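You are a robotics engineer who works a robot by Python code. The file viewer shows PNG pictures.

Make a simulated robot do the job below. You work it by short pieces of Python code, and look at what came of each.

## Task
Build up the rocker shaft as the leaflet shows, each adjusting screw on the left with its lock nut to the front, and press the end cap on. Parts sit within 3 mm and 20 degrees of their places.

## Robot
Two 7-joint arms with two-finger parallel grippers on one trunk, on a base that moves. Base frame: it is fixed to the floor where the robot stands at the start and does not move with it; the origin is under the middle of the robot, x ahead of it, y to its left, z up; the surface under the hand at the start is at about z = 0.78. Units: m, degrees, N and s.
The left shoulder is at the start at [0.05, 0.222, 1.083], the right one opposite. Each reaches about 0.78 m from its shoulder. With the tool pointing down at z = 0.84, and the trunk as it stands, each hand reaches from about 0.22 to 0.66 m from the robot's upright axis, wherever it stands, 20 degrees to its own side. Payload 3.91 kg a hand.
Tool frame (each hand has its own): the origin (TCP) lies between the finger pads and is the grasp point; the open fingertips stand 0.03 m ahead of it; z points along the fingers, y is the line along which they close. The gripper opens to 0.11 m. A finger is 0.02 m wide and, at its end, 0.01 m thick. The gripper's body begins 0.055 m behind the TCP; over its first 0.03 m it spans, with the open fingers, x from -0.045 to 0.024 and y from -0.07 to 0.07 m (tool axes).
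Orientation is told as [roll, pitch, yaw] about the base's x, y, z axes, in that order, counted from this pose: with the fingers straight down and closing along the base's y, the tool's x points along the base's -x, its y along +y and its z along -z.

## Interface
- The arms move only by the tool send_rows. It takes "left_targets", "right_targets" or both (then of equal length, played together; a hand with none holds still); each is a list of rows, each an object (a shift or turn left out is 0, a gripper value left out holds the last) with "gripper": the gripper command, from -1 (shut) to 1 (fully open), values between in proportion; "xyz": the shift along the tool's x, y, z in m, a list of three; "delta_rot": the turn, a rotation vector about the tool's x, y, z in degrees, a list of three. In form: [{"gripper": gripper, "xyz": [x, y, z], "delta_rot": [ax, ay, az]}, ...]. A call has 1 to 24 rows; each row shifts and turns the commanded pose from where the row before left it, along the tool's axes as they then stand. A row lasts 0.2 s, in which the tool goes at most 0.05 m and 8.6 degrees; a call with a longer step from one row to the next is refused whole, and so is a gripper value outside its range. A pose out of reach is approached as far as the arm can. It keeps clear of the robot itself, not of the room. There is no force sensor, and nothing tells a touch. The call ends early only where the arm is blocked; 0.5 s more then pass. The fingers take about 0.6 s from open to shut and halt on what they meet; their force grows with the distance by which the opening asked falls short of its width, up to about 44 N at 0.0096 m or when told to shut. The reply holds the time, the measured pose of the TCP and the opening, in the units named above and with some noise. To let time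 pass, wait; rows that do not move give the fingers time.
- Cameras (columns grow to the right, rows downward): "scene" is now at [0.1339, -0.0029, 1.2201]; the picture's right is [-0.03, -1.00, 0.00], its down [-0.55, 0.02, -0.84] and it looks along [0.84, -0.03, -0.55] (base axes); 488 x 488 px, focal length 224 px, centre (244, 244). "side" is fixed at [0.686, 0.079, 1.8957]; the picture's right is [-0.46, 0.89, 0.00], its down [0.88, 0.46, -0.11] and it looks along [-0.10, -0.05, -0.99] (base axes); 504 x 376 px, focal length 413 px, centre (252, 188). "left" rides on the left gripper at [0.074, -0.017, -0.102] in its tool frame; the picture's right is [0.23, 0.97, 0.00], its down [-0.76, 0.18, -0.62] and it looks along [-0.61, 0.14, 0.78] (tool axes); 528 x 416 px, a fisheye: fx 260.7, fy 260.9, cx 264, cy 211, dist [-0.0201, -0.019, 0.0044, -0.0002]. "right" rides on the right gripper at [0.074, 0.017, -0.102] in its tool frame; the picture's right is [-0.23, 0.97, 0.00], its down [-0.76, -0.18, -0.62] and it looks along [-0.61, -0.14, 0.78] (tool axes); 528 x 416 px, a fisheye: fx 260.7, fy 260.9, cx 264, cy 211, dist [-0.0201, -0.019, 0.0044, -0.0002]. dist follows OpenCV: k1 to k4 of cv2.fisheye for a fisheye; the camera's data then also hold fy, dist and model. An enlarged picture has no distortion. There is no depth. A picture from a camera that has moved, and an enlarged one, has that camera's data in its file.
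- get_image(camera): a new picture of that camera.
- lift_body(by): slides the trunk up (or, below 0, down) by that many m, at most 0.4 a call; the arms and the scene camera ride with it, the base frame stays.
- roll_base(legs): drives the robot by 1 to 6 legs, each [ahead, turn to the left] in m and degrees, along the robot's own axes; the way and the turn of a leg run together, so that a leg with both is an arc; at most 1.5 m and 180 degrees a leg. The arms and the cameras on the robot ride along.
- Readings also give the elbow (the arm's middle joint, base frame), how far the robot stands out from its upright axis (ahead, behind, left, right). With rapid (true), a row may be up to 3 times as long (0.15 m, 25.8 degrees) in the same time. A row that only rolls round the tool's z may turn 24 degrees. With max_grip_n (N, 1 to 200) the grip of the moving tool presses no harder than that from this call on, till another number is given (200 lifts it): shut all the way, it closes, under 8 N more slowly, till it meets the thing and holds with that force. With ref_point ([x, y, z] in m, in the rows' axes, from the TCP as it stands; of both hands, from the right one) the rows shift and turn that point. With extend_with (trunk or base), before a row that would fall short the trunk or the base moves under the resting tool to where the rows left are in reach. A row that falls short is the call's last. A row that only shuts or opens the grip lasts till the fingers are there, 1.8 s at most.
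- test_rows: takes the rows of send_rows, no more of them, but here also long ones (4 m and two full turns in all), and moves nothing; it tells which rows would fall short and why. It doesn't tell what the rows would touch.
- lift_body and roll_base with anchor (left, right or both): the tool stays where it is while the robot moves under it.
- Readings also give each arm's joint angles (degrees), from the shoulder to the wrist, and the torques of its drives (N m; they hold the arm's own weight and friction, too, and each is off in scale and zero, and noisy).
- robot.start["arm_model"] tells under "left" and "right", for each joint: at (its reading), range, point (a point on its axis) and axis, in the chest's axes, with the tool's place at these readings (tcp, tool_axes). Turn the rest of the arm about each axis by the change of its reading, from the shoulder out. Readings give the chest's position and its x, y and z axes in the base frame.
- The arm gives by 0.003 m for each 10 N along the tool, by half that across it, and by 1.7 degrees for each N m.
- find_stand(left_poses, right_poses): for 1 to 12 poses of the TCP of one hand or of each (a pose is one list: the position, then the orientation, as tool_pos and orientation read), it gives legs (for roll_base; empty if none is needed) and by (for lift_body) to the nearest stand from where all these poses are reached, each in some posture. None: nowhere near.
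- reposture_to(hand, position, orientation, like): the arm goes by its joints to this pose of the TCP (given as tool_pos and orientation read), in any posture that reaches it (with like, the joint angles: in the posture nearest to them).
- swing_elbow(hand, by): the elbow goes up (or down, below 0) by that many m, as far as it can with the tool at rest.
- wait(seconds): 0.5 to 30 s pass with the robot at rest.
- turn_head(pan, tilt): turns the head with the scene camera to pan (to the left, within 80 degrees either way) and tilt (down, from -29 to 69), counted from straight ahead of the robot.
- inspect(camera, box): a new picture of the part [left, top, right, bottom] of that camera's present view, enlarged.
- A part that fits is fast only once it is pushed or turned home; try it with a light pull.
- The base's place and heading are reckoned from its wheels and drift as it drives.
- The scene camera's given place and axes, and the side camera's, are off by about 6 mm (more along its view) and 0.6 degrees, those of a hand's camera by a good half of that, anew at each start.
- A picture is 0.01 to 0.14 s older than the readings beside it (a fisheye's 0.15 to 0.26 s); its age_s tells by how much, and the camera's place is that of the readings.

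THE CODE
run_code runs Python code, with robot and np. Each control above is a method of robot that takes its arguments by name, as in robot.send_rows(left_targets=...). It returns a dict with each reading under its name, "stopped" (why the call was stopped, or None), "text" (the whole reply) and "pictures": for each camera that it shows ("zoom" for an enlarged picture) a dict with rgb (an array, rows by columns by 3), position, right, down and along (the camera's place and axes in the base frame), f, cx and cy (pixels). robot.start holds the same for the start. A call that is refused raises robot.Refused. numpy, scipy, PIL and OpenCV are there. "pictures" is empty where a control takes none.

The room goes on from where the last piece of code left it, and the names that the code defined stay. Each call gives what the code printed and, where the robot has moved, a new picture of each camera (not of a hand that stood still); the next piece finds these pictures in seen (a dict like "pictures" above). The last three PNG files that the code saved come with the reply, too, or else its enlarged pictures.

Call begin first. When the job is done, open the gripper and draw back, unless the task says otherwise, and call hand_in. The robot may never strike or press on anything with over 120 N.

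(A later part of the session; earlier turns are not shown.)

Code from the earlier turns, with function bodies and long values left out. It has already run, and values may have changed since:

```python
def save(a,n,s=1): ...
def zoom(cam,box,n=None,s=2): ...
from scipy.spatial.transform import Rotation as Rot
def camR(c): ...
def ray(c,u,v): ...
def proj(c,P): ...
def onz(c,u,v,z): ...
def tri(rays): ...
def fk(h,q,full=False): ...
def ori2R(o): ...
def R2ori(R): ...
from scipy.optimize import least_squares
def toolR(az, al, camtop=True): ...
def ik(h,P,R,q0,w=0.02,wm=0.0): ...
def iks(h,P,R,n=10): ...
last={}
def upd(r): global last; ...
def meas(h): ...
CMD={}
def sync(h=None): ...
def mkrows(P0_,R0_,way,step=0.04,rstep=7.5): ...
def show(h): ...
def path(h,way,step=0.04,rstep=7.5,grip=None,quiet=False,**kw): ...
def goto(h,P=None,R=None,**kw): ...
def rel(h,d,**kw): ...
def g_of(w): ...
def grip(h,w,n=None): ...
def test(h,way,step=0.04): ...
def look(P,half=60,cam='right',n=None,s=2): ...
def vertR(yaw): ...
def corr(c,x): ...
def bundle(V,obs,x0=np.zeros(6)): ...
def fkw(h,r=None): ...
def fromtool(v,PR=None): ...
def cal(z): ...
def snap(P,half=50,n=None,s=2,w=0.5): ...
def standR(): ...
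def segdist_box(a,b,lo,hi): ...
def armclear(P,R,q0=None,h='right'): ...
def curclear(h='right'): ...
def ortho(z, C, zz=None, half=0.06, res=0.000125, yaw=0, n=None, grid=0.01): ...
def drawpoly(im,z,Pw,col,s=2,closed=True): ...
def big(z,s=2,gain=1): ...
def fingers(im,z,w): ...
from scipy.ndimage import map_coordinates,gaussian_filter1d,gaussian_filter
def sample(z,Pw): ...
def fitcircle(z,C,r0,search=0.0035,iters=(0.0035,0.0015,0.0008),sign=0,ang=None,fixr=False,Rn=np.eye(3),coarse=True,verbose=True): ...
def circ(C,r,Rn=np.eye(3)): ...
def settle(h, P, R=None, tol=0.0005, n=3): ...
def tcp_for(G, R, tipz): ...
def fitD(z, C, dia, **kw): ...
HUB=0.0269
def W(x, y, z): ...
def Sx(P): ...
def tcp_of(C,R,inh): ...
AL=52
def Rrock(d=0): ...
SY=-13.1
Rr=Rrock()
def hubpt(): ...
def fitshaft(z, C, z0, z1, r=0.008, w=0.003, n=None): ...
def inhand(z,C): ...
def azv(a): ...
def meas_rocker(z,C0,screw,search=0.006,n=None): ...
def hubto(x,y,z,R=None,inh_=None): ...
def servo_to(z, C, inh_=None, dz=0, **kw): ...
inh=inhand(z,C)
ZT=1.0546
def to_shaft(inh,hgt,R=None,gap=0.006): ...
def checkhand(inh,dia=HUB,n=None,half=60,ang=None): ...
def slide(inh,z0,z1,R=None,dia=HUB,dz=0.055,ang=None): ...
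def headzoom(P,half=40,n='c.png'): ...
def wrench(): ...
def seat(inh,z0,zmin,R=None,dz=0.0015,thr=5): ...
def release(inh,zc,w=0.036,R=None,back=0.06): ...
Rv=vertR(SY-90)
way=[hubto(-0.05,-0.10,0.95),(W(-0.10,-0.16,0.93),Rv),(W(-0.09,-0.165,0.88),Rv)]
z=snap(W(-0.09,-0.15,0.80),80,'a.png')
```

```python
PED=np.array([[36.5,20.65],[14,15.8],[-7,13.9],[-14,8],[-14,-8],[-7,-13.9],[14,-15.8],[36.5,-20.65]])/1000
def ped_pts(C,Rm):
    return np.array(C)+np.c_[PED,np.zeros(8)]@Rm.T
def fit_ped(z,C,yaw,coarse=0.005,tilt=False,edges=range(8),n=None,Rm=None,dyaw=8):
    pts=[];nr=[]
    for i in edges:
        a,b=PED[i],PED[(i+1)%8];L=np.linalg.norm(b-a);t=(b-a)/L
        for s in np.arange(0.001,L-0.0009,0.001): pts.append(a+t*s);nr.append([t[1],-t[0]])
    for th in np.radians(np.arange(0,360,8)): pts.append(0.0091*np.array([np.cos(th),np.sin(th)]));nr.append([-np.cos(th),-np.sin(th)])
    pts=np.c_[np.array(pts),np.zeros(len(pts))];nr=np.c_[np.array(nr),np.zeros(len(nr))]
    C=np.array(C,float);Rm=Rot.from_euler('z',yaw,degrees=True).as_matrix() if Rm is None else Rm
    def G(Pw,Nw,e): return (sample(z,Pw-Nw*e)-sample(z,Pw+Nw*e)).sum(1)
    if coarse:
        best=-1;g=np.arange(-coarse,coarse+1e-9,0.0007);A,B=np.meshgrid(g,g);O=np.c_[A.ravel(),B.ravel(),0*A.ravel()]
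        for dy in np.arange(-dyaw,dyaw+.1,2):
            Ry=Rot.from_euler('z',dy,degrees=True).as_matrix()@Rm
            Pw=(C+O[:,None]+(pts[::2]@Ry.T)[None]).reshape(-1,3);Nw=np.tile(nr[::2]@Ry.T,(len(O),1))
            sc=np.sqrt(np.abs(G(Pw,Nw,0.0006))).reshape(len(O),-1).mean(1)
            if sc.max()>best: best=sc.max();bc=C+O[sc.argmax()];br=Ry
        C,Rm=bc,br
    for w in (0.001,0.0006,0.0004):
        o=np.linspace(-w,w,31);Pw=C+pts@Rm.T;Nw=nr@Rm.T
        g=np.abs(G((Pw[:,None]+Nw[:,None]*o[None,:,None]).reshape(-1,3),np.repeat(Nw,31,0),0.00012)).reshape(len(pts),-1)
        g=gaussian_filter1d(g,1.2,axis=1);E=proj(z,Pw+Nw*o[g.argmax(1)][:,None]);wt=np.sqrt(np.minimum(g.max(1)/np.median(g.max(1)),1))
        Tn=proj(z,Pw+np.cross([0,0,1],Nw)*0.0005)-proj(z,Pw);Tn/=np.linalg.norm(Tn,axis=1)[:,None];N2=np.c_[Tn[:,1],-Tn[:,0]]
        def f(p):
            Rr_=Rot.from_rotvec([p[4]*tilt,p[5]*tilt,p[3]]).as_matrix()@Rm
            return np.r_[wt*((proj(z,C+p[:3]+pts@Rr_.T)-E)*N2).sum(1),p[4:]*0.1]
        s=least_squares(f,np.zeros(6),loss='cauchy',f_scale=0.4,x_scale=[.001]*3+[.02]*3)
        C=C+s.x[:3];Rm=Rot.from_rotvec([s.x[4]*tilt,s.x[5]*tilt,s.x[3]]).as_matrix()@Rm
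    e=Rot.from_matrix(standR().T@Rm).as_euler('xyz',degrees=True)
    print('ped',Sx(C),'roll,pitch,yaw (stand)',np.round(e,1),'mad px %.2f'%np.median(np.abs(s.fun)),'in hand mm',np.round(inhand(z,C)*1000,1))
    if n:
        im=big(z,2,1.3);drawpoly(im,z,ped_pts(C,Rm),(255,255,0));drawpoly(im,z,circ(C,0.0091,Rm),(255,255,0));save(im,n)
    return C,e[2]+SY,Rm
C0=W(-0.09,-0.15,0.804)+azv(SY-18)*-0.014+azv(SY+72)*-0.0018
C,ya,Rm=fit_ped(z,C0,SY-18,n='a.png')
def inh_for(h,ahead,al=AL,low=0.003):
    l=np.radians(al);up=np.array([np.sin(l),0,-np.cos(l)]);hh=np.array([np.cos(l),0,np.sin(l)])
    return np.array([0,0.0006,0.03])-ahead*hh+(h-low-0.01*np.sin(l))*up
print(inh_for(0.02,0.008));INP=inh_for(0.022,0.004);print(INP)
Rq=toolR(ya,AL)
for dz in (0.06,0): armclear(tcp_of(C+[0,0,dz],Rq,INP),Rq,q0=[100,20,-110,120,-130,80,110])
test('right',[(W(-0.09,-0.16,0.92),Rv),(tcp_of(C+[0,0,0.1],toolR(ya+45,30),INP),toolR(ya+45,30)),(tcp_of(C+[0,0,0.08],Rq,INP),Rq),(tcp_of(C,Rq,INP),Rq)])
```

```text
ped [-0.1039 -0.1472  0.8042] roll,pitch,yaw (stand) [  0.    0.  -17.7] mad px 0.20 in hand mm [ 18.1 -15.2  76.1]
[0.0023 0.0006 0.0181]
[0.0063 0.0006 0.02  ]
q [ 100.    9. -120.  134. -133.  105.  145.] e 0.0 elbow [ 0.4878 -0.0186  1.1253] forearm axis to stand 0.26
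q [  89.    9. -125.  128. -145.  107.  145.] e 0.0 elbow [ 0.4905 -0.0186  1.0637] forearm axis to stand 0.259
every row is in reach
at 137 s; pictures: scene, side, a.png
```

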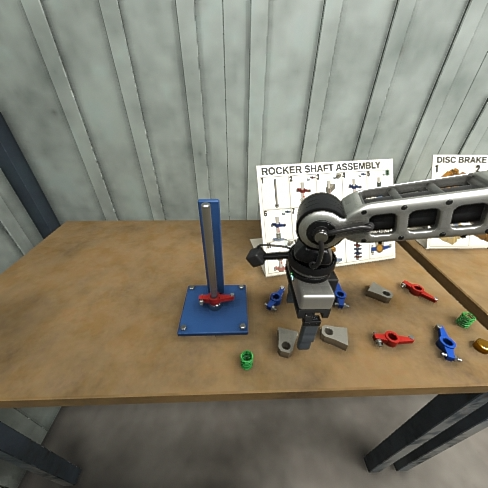

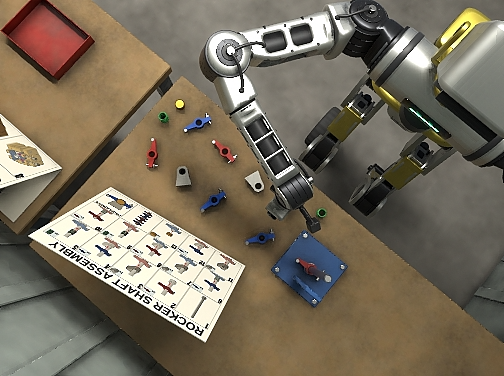

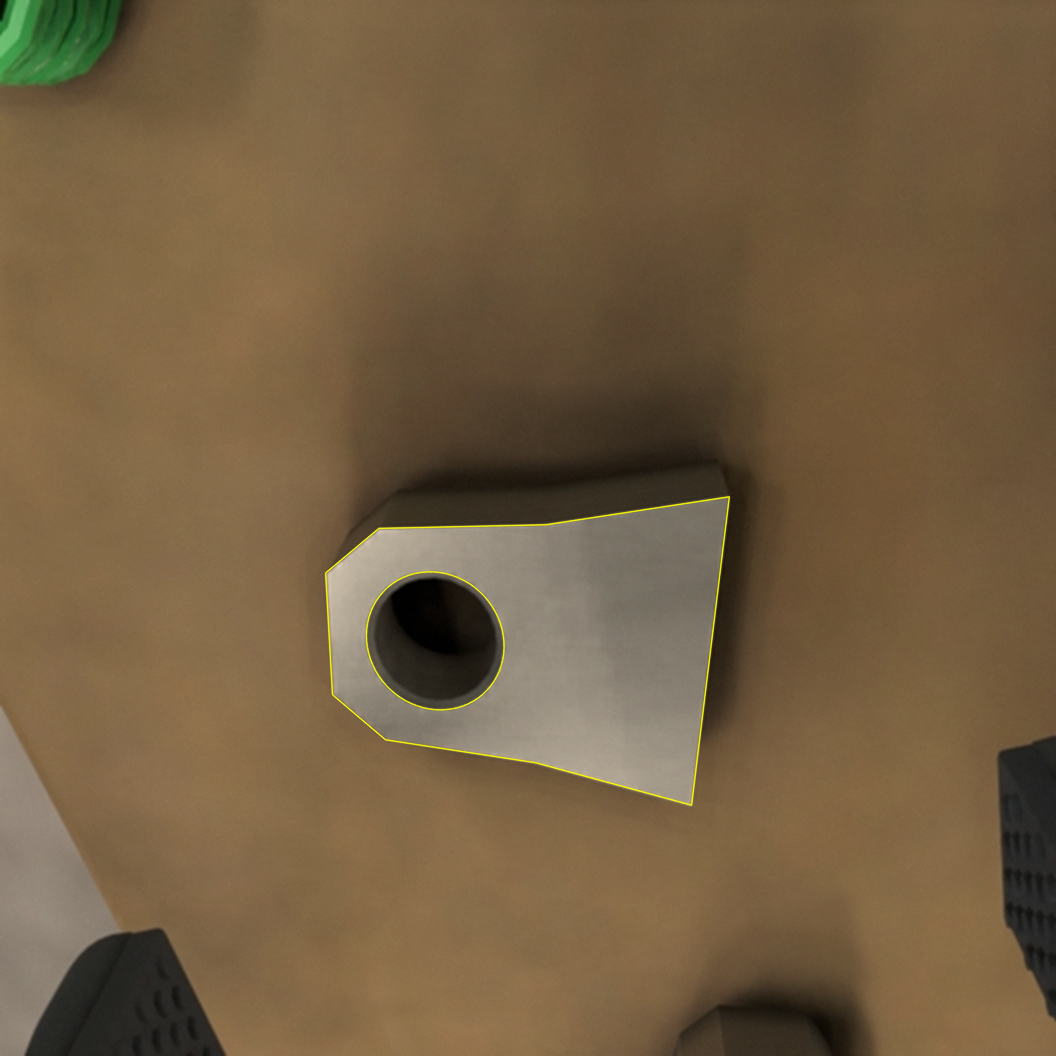

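```python
def camaz(az): return toolR(az,0)      # upright hand, camera toward az
INVP=np.array([-0.002,0.0006,0.013])
def vpick(C,az,inv,measure,w,force=25,hover=0.05):
    Rv=camaz(az)
    path('right',[(tcp_of(C+[0,0,hover],Rv,inv),Rv)],step=0.03,grip=g_of(w))
    z=snap(C,75);C,az2=measure(z,C,az)
    Rv=camaz(az2);P,R=z['tool']
    d=C-(P+Rv@inv)
    if np.linalg.norm(d[:2])>0.008: raise RuntimeError('part not where expected')
    goto('right',CMD['right'][0]+d+[0,0,0.022],Rv,step=0.015,quiet=True)
    z=snap(C,75,'b.png');C,az2=measure(z,C,az2);P,R=z['tool']
    d=C-(P+R@inv)
    if np.linalg.norm(d[:2])>0.005 or abs(d[2]+0.022)>0.006: raise RuntimeError('part not where expected')
    servo_to(z,C,inv,step=0.008)
    grip('right',0.0,force)
    z=snap(C,75);C,az2=measure(z,C,az2);inh=inhand(z,C)
    zc=(CMD['right'][0]+CMD['right'][1]@inh)[2]
    rel('right',[0,0,0.03],step=0.015,quiet=True)
    P,R=meas('right');z=snap(P+R@inh,75,'a.png');C2,az3=measure(z,P+R@inh,az2)
    print('slip mm',np.round((inhand(z,C2)-inh)*1000,1),'picked at z',zc)
    return inhand(z,C2),az3,zc
def m_ped(z,C,az): return fit_ped(z,C,az)[:2]
def mix(R1,R2,t): return R1@Rot.from_rotvec(Rot.from_matrix(R1.T@R2).as_rotvec()*t).as_matrix()
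path('right',[(W(-0.10,-0.155,0.89),camaz(SY+35))])
inv,az,zc=vpick(C,ya,INVP,m_ped,0.052)
```

```text
right P [0.5636 0.1288 0.8891] err mm [ 1.3 -0.6 -0.9] rot [ 0.1  0.  -0.2] open 0.0896 q [110.5, 30.2, -114.0, 113.0, -78.2, 71.3, 41.6] chest z 1.0815
right P [0.5626 0.137  0.8661] err mm [ 0.4 -0.4 -1.1] rot [ 0.1  0.  -0.1] open 0.0517 q [110.4, 27.0, -118.5, 112.7, -79.4, 66.1, 96.2] chest z 1.0827
ped [-0.103  -0.1492  0.804 ] roll,pitch,yaw (stand) [  0.    0.  -17.9] mad px 0.21 in hand mm [-1.1  2.3 62.4]
ped [-0.1052 -0.1502  0.8044] roll,pitch,yaw (stand) [  0.   0. -18.] mad px 0.22 in hand mm [-1.7  1.  35.3]
right P [0.5629 0.135  0.817 ] err mm [ 0.6 -0.1 -0.5] rot [ 0.1  0.1 -0.3] open 0.0517 q [104.6, 25.5, -122.0, 110.9, -85.9, 61.7, 98.1] chest z 1.0828
opening 0.0308
ped [-0.1036 -0.1497  0.8034] roll,pitch,yaw (stand) [  0.    0.  -18.3] mad px 0.29 in hand mm [-2.8  1.  13.6]
ped [-0.1023 -0.1507  0.8338] roll,pitch,yaw (stand) [  0.    0.  -18.4] mad px 0.21 in hand mm [-2.8  1.  13.7]
slip mm [-0.  -0.   0.1] picked at z 0.803978670453359
at 147 s; pictures: scene, right, side, b.png, a.png
```

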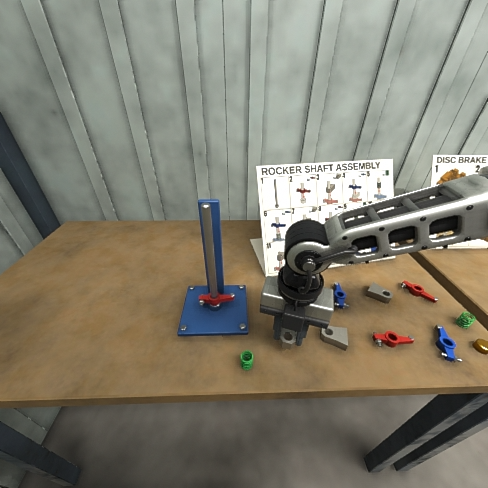

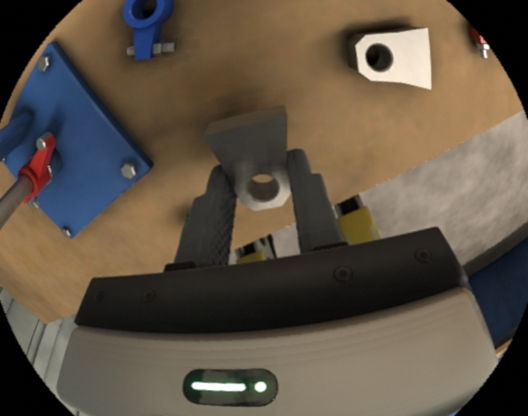

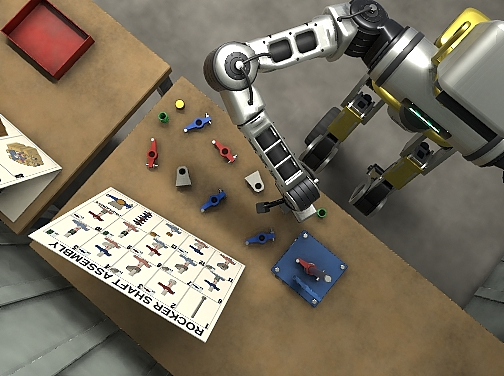

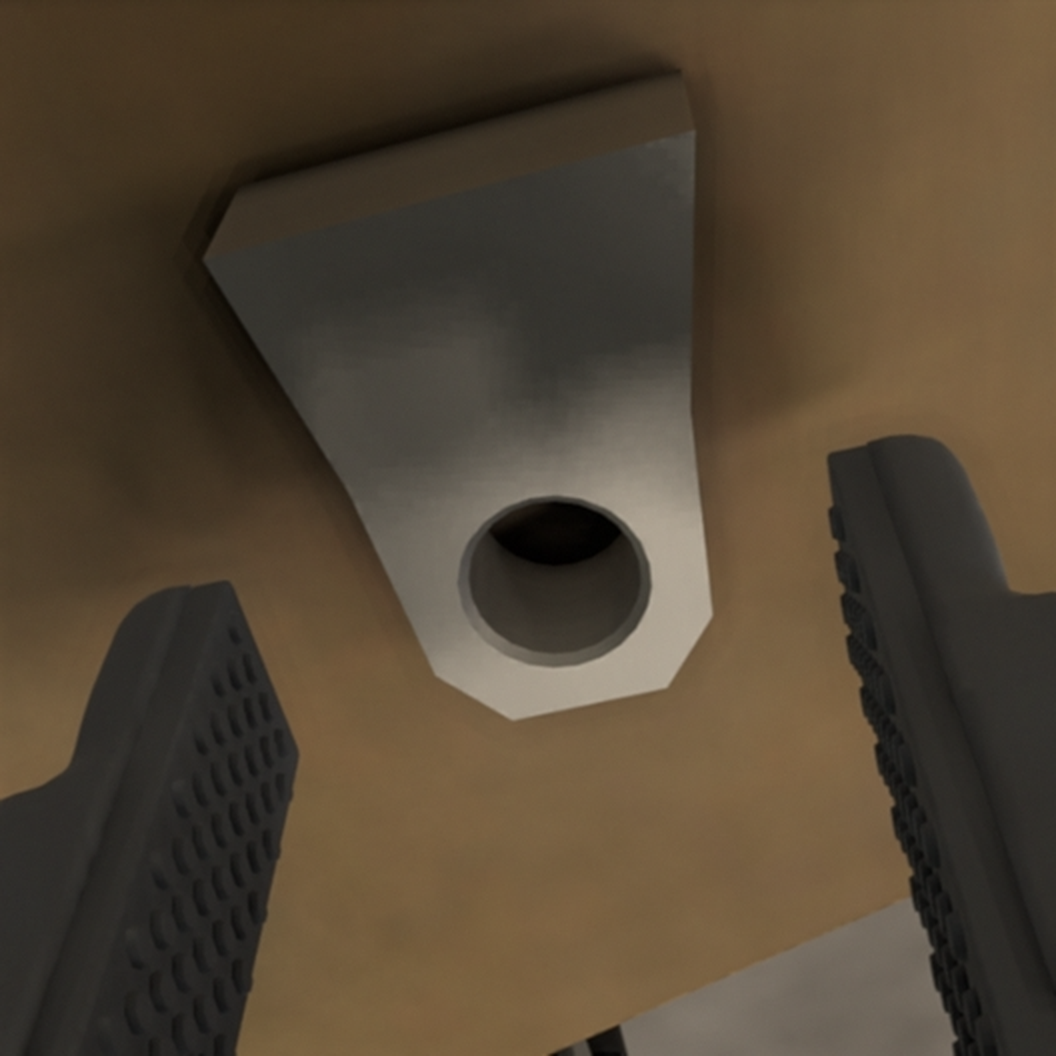

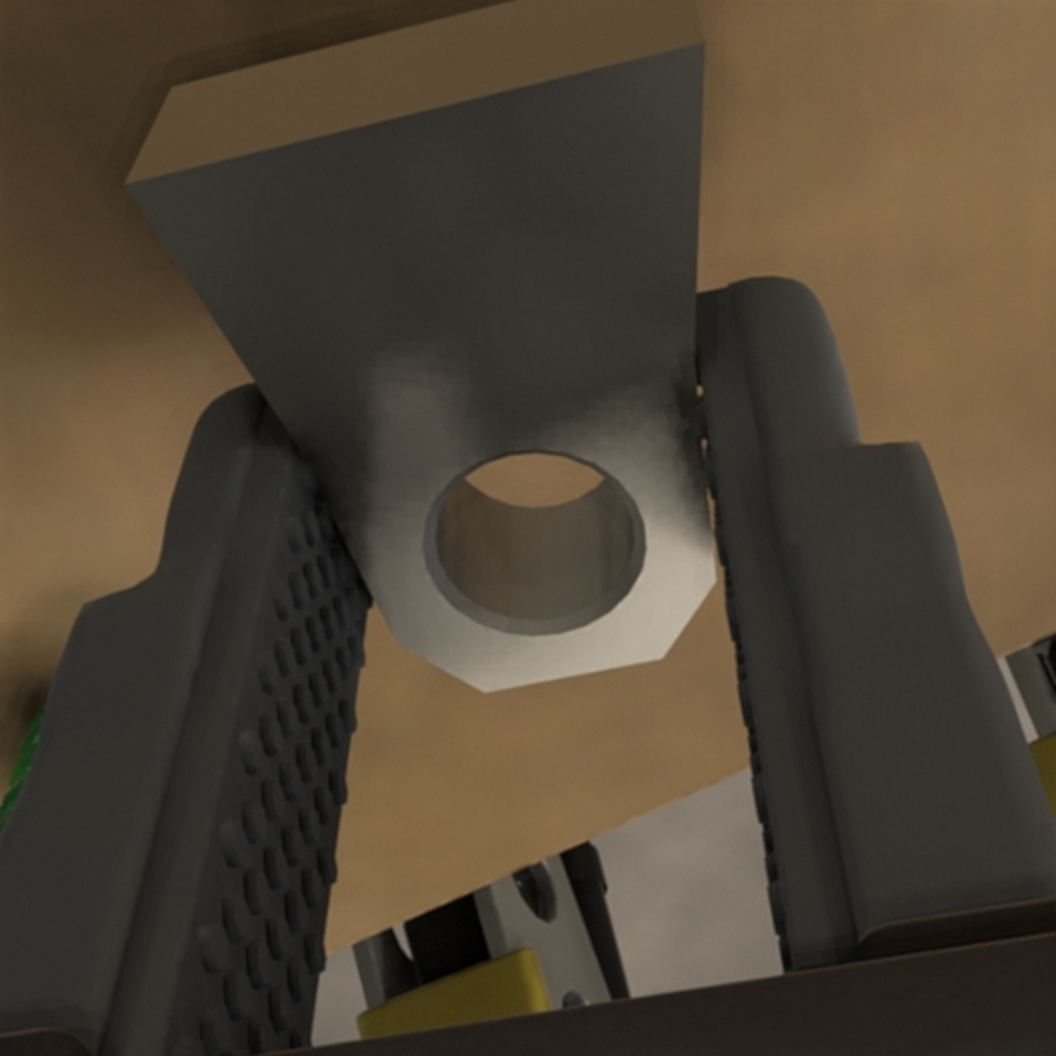

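```python
STG=(-0.121,0.07)
def stage(inv,zc,w):
    P,R=CMD['right'];C=Sx(P+R@inv);Rv=camaz(SY+90)
    a0=np.degrees(np.arctan2(R[1,0],R[0,0]))-SY      # camera azimuth in the stand frame
    a0=(a0+90)%360-90 if a0<-100 else a0
    yq=min(C[1],-0.17)
    way=[hubto(C[0],C[1],0.875,R,inv),hubto(-0.12,yq,0.875,camaz(SY+(a0+90)/2),inv),hubto(-0.122,max(yq,-0.17),0.875,Rv,inv),hubto(*STG,0.865,Rv,inv),hubto(*STG,zc+0.006,Rv,inv)]
    path('right',way,step=0.035,rstep=8)
    path('right',[hubto(*STG,zc+0.003,Rv,inv)],quiet=True);upd(robot.wait(seconds=0.5))
    z1=seat2(inv,zc+0.003,zc-0.005,Rv,STG)
    grip('right',w)
    rel('right',[0,0,0.035],step=0.015,quiet=True)
def seat2(inh,z0,zmin,R,xy=(0,0),dz=0.001,thr=2.5):
    J,t0=wrench();zz=z0;log=[]
    while zz-dz>zmin-1e-6:
        zz-=dz;path('right',[hubto(*xy,zz,R,inh)],quiet=True);upd(robot.wait(seconds=0.5))
        J,t=wrench();F=-np.linalg.lstsq(J.T,t-t0,rcond=None)[0];log.append((round(zz,4),round(F[2],1)))
        if F[2]>thr: break
    print('seat',[(float(a),float(b)) for a,b in log]);return zz
def lean_hover(ztop,inl):
    way=[hubto(*STG,ztop+0.045,toolR(SY+90,26),inl),hubto(*STG,ztop+0.03,Rr,inl)]
    path('right',way,step=0.02,rstep=7)
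stage(inv,zc,0.05)
lean_hover(0.804,INP)
z=snap(W(STG[0],STG[1]+0.01,0.804),75);C,ya,Rm=fit_ped(z,W(*STG,0.804),SY+90,n='a.png')
```

```text
right P [0.5903 0.355  0.8205] err mm [-2.2 -1.3 -3.1] rot [-0.  -0.2 -0.1] open 0.031 q [95.6, -12.5, -109.5, 80.1, -80.9, 70.7, -0.3] chest z 1.0814
seat [(0.806, 1.4), (0.805, 0.2), (0.804, 1.2), (0.803, 2.4), (0.802, 7.0)]
opening 0.0501
right P [0.5858 0.3336 0.8412] err mm [-2.  -0.8 -0.1] rot [-0.4 -0.2 -0.4] open 0.0501 q [79.7, 21.9, -103.7, 107.1, -101.3, 24.7, -4.5] chest z 1.0873
ped [-0.1205  0.0672  0.8032] roll,pitch,yaw (stand) [ 0.   0.  89.7] mad px 0.24 in hand mm [-18.8   1.4  36.6]
at 163 s; pictures: scene, right, side, a.png
```

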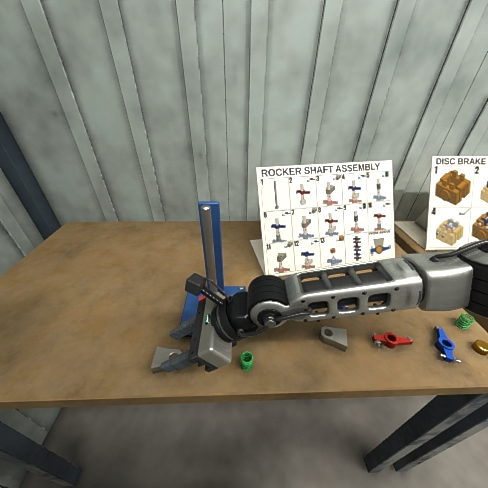

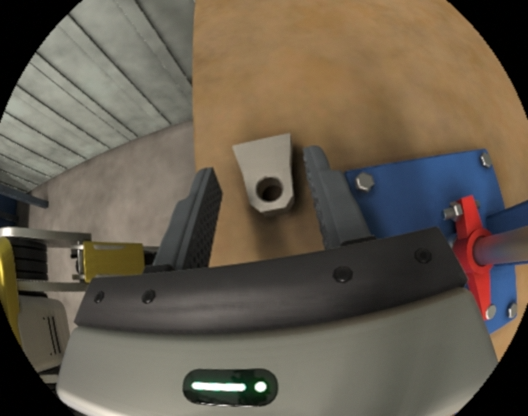

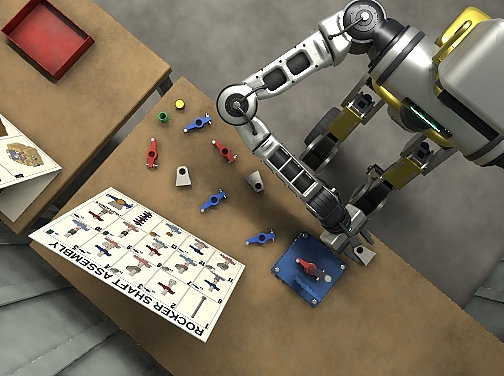

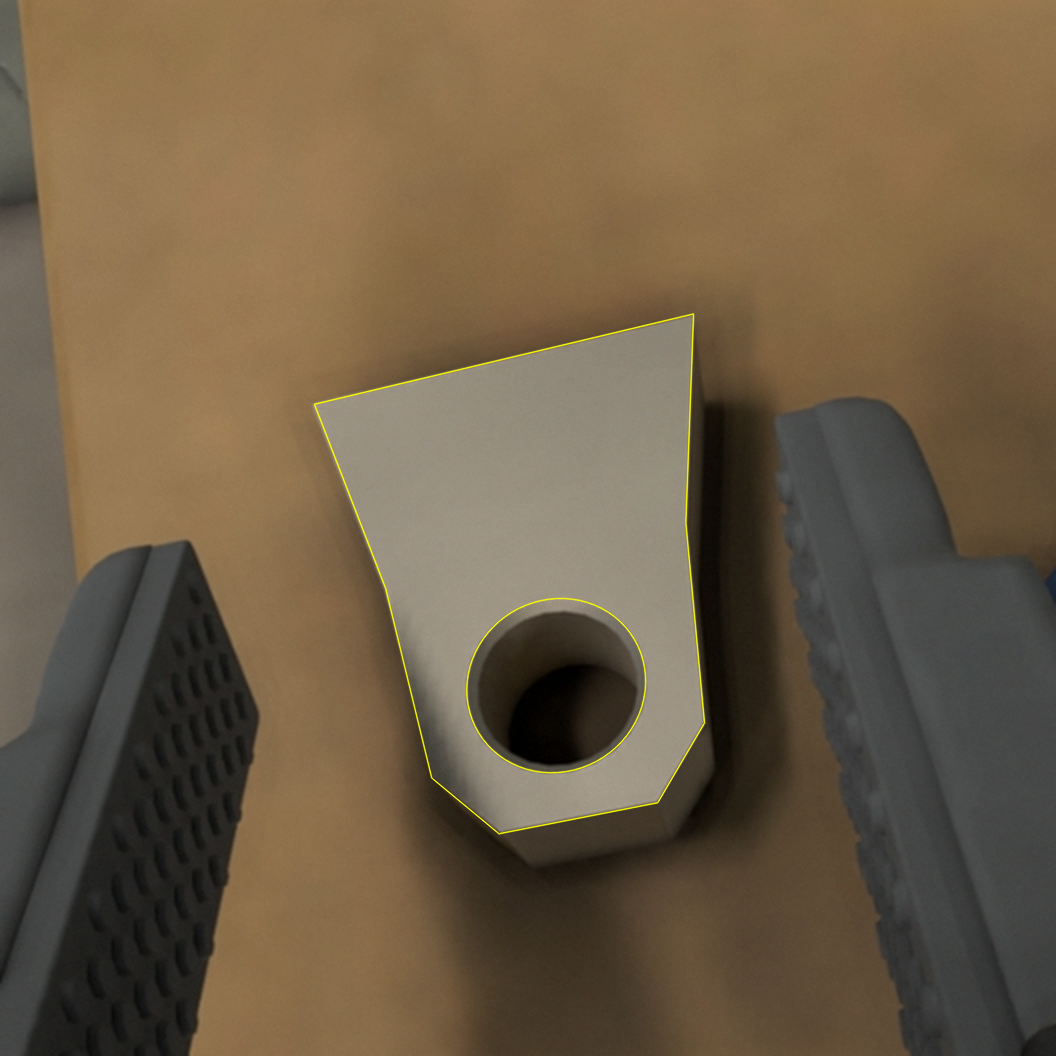

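```python
def lpick(z,C,az,inl,measure,force=40):
    P,R=z['tool'];d=C-(P+R@inl)
    if np.linalg.norm(d[:2])>0.007 or abs(d[2]+0.03)>0.007 or abs(az-SY-90)>4: raise RuntimeError('part not where expected')
    servo_to(z,C,inl,dz=0.006,step=0.012,quiet=True)
    z=snap(C,75);C,az=measure(z,C,az);P,R=z['tool'];d=C-(P+R@inl)
    if np.linalg.norm(d[:2])>0.004 or abs(d[2]+0.006)>0.004: raise RuntimeError('part not where expected')
    servo_to(z,C,inl,step=0.004,quiet=True)
    grip('right',0.0,force)
    z=snap(C,75);C,az=measure(z,C,az);inh=inhand(z,C)
    rel('right',[0,0,0.04],step=0.015,quiet=True)
    P,R=meas('right');z=snap(P+R@inh,75);C,az=measure(z,P+R@inh,az)
    print('slip mm',np.round((inhand(z,C)-inh)*1000,1))
    return z,C,az,inhand(z,C)
z0_=z;print('tilt fit on the table:');fit_ped(z,C,ya,coarse=0,tilt=True)
z,C,az,inh=lpick(z,C,ya,INP,m_ped)
C,az,Rm=fit_ped(z,C,az,coarse=0,tilt=True,n='a.png')
Rin=z['tool'][1].T@Rm
zz=zoom('scene',[130,300,230,380],'c.png')
```

```text
tilt fit on the table:
ped [-0.1205  0.0672  0.8035] roll,pitch,yaw (stand) [ 1.   0.3 89.9] mad px 0.24 in hand mm [-18.6   1.5  36.4]
ped [-0.1208  0.0662  0.8035] roll,pitch,yaw (stand) [ 0.   0.  89.8] mad px 0.18 in hand mm [-0.1  1.  22.9]
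opening 0.0283
ped [-0.1187  0.0734  0.8031] roll,pitch,yaw (stand) [ 0.   0.  88.6] mad px 0.27 in hand mm [11.2  1.  24.3]
ped [-0.1192  0.0732  0.8446] roll,pitch,yaw (stand) [ 0.   0.  88.7] mad px 0.24 in hand mm [11.2  1.  24.5]
slip mm [-0.  -0.   0.1]
ped [-0.1191  0.0731  0.8451] roll,pitch,yaw (stand) [ 0.8  0.6 89. ] mad px 0.20 in hand mm [11.5  1.1 24.1]
at 168 s; pictures: scene, right, side, a.png, c.png
```

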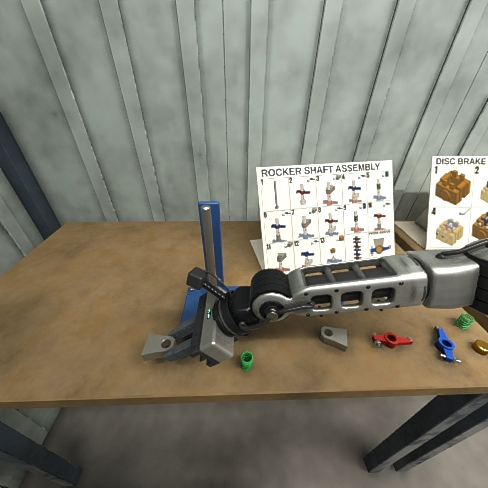

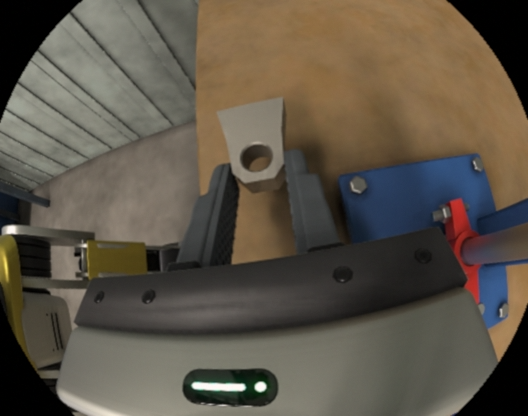

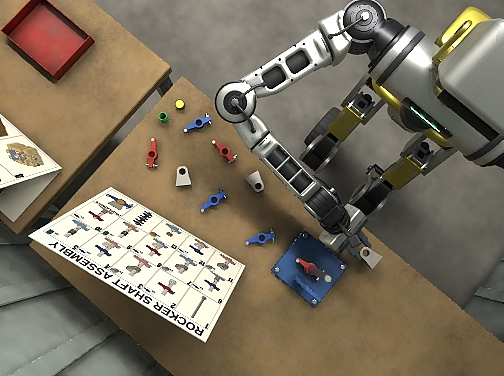

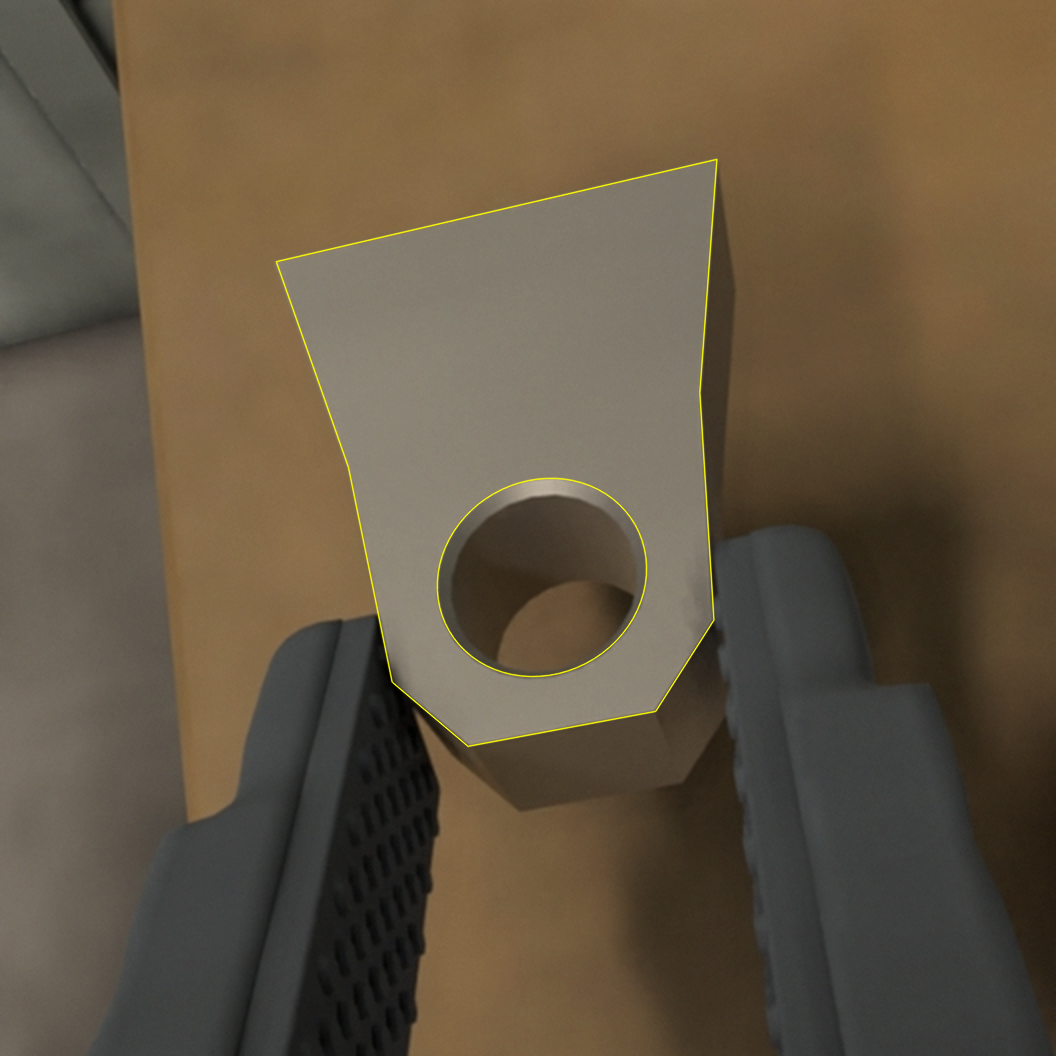

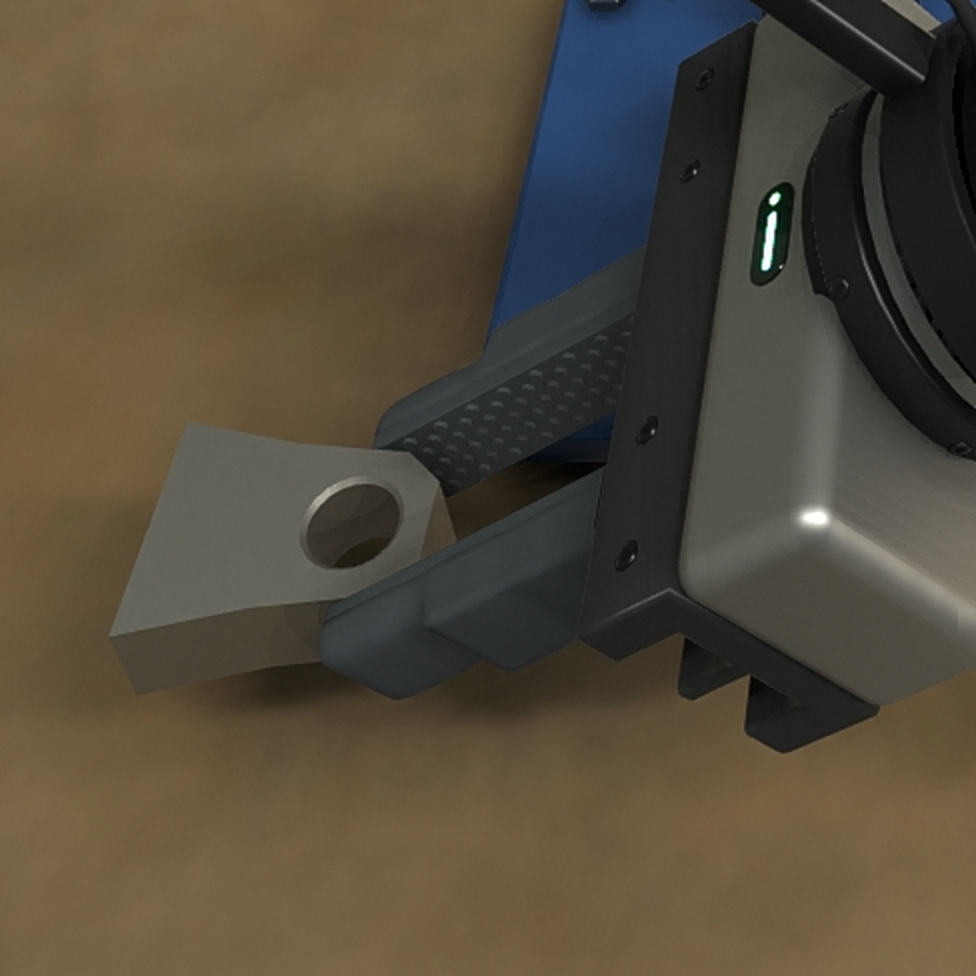

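```python
def pedhand(n=None):
    P,R=meas('right');z=snap(P+R@inh,75);P,R=z['tool']
    C,az,Rm=fit_ped(z,P+R@inh,0,coarse=0.002,dyaw=2,tilt=True,n=n,Rm=R@Rin)
    rv=np.degrees(Rot.from_matrix(Rm@(R@Rin).T).as_rotvec())
    d=(inhand(z,C)-inh)*1000
    print('   shift mm',np.round(d,1),'turn',np.round(rv,1),'open',last['right_opening'],'torques',last['right_joint torques'])
    return z,C,az,Rm,np.linalg.norm(d),np.linalg.norm(rv)
upd(robot.wait(seconds=6));pedhand()
rel('right',[0,0,0.02],step=0.02,quiet=True);rel('right',[0,0,-0.02],step=0.02,quiet=True)
upd(robot.wait(seconds=3));pedhand('a.png');
```

```text
ped [-0.1191  0.0731  0.8449] roll,pitch,yaw (stand) [ 0.7  0.7 88.9] mad px 0.18 in hand mm [11.5  1.1 24.1]
   shift mm [ 0.3  0.1 -0.4] turn [-0.1 -0.  -0. ] open 0.0283 torques [12.71, -1.38, 9.29, 1.36, 0.19, -1.0, -0.11]
ped [-0.1177  0.0745  0.8449] roll,pitch,yaw (stand) [ 0.8  0.8 88.9] mad px 0.19 in hand mm [11.5  1.1 24.1]
   shift mm [ 0.3  0.1 -0.4] turn [-0.2 -0.  -0. ] open 0.0283 torques [13.11, -1.2, 8.87, 1.63, 0.22, -0.94, -0.09]
at 179 s; pictures: scene, side, a.png
```

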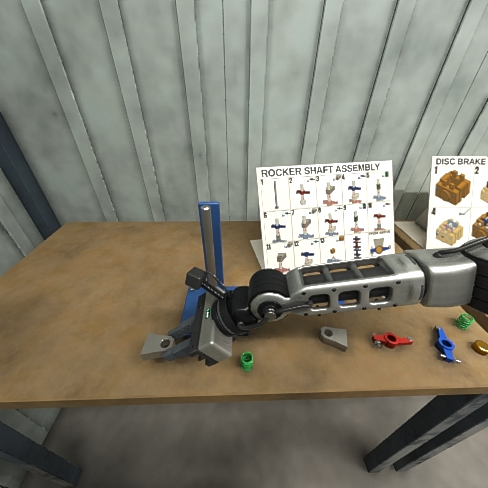

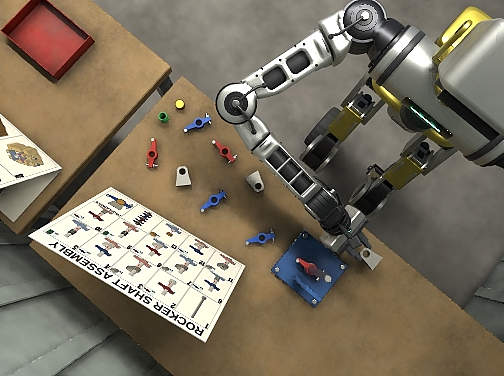

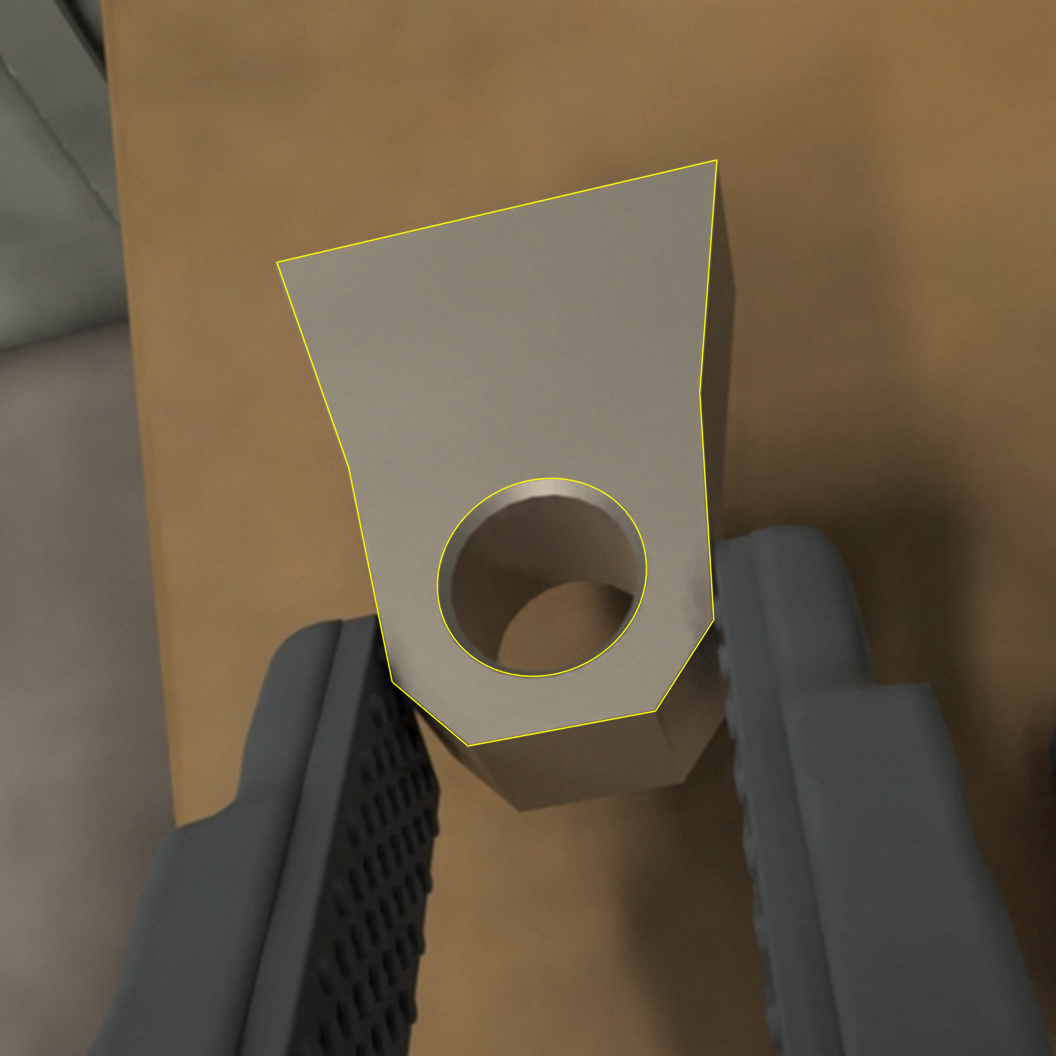

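```python
def ped_to_shaft(inh,azrel):
    Rp=toolR(SY-azrel,AL)
    way=[hubto(-0.125,0.03,0.92,Rr,inh),hubto(-0.125,0.0,1.11,Rr,inh),hubto(-0.02,0,1.11,Rr,inh),hubto(0,0,1.11,toolR(SY+45,AL),inh),hubto(0,0,1.105,Rp,inh)]
    path('right',way,step=0.03,rstep=6)
    path('right',[hubto(0,0,ZT+0.022+0.005,Rp,inh)],step=0.01)
    return Rp
def over_shaft(z,C,gap_top,n='a.png'):
    im=big(z,2,1.3)
    for zz,r in ((0,0.006),(-0.002,0.008)): drawpoly(im,z,circ(C+[0,0,zz-gap_top],r),(0,255,0))
    Pb=np.array([[0.0385,0.018,-0.014],[0.0385,-0.018,-0.014],[0.0485,-0.018,-0.014],[0.0485,0.018,-0.014]])@standR().T+C-[0,0,gap_top]
    drawpoly(im,z,Pb,(0,255,255))
    save(im,n)
Rp=ped_to_shaft(inh,88.7-90)
z,C,az,Rm,d,t=pedhand()
C,az,_=fit_ped(z,C,az,coarse=0)
over_shaft(z,C,0.027)
headzoom(W(0,0,1.06),40);
```

```text
right P [0.6693 0.265  1.1125] err mm [-0.1  0.9  1.3] rot [ 0.  0. -0.] open 0.0283 q [133.1, 3.7, -103.0, 100.7, -101.6, 77.1, 98.1] chest z 1.0859
right P [0.6677 0.2652 1.0889] err mm [-1.7  1.1  1.1] rot [0.  0.  0.2] open 0.0283 q [131.2, 3.0, -104.7, 102.7, -104.4, 76.3, 101.4] chest z 1.0859
ped [-0.0017  0.0005  1.0826] roll,pitch,yaw (stand) [1.2 0.9 0.5] mad px 0.19 in hand mm [11.2  1.1 24.4]
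   shift mm [ 0.   0.1 -0.1] turn [0.1 0.2 0.2] open 0.0283 torques [11.5, 3.08, 6.32, -3.4, -1.05, 0.33, -0.13]
ped [-0.0016  0.0006  1.0822] roll,pitch,yaw (stand) [0.  0.  0.5] mad px 0.42 in hand mm [11.   1.  24.7]
at 187 s; pictures: scene, right, side, a.png, c.png
```

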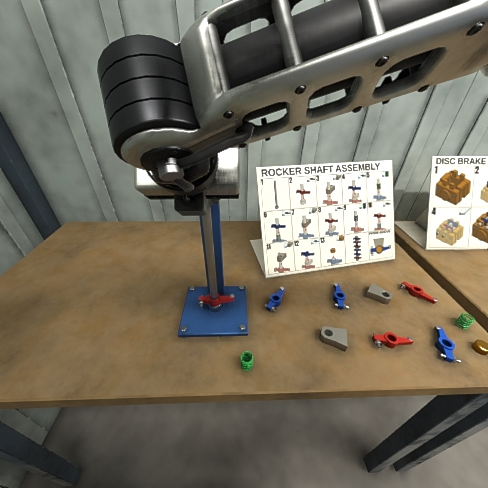

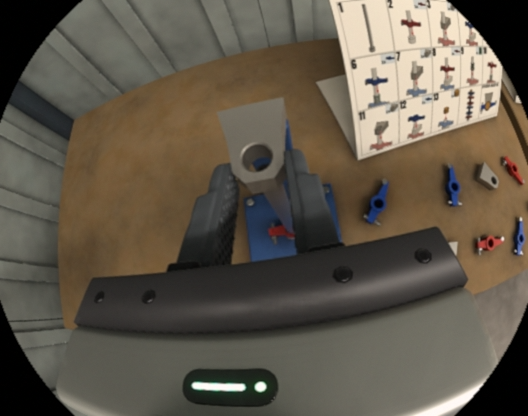

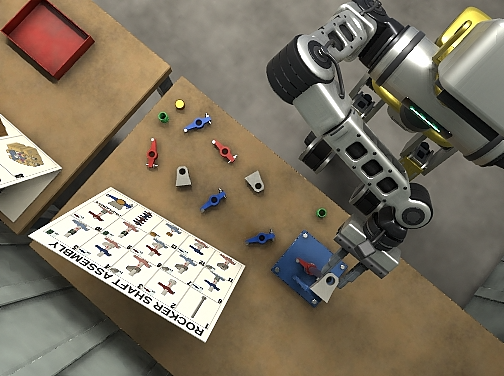

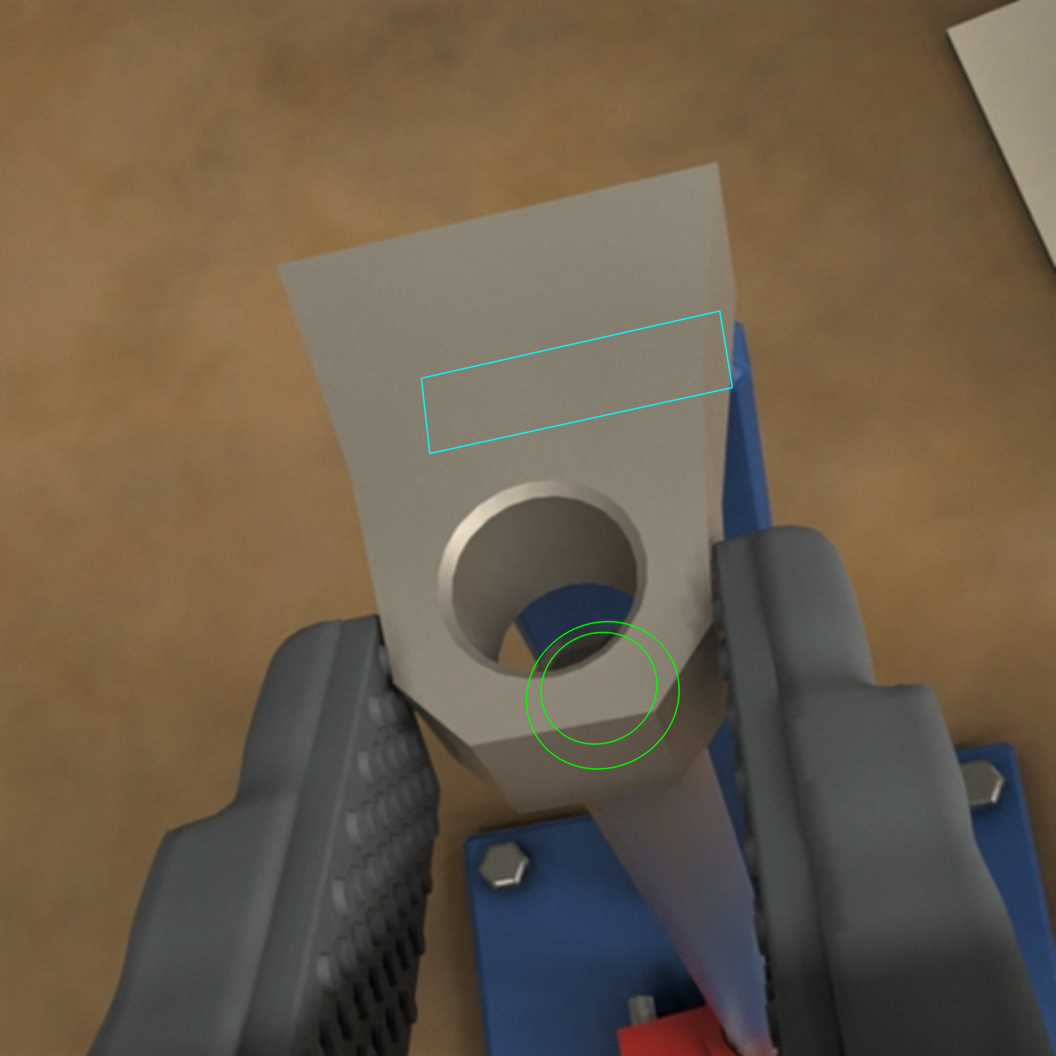

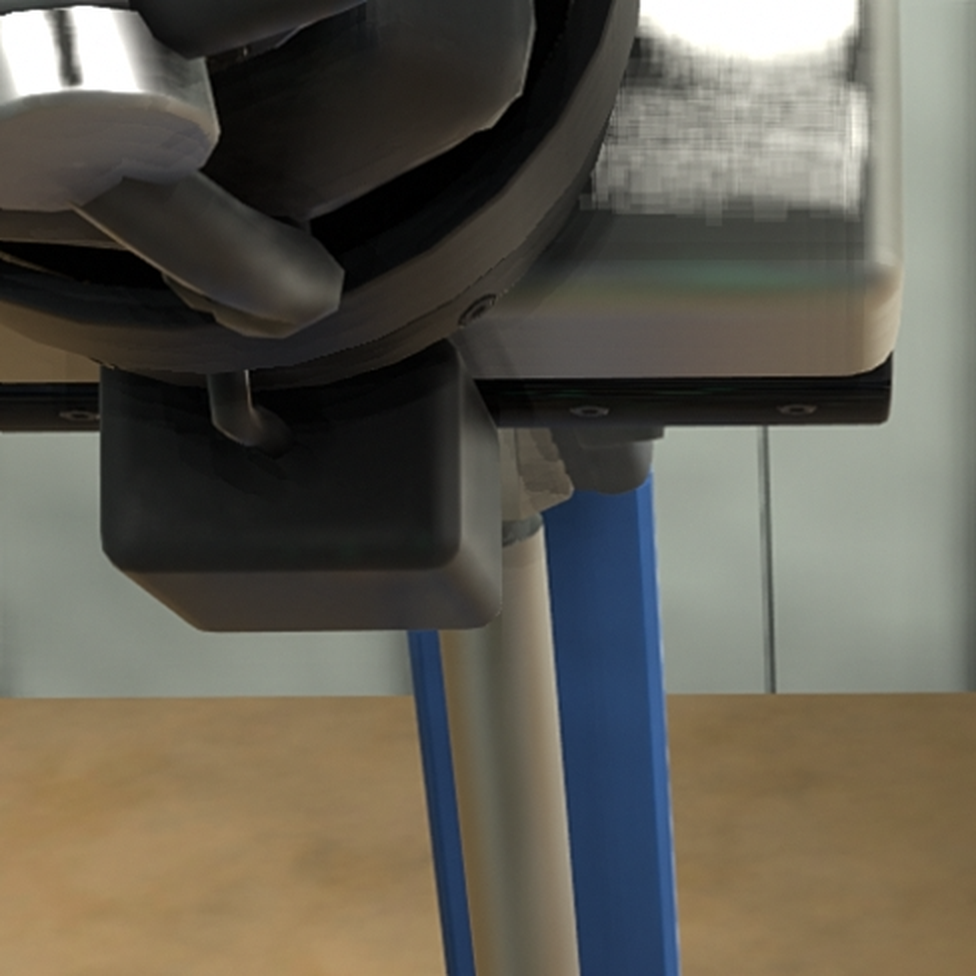

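```python
def shaft_off(inh,R,zcur,fw=0.017,n='b.png'):
    # where the shaft's top is against the bore, seen with the hand shifted forward
    h=np.r_[R[:2,2],0];h/=np.linalg.norm(h);P0_=CMD['right'][0].copy()
    goto('right',P0_+fw*h,step=0.01,quiet=True)
    P,Rm_=meas('right');z=snap(P+Rm_@inh-fw*h-[0,0,0.027],40);P,Rm_=z['tool'];hp=P+Rm_@inh
    C0=hp-fw*h;C0[2]=hp[2]-(zcur-ZT)
    Ct=fitD(z,C0,0.01205,search=0.003)
    Cz,_=fitcircle(z,C0,0.006,search=0.003,verbose=False)
    print('shaft - bore mm (stand) by size',np.round(standR().T@(Ct-C0)*1000,2),'at set height',np.round(standR().T@(Cz-C0)*1000,2))
    im=big(z,2,1.3);drawpoly(im,z,circ(Ct,0.006),(0,255,0));save(im,n)
    goto('right',P0_,step=0.01,quiet=True)
    return standR().T@(Ct-C0),standR().T@(Cz-C0)
Cs=fitshaft(z,C,0.93,0.99);print('outline',(Sx(np.r_[Cs,0])-Sx(C))[:2]*1000)
o1,o2=shaft_off(inh,Rp,ZT+0.027)
P,R=meas('right');z=snap(P+R@inh-[0,0,0.01],35);P,R=z['tool'];over_shaft(z,P+R@inh,0.027)
```

```text
outline [-0.8062  0.5125]
circle [0.6941 0.2582 1.0548] dia mm 11.97 mad 0.02
shaft - bore mm (stand) by size [-1.13 -0.53 -1.05] at set height [-1.42 -0.67  0.  ]
at 190 s; pictures: scene, side, b.png, a.png
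```

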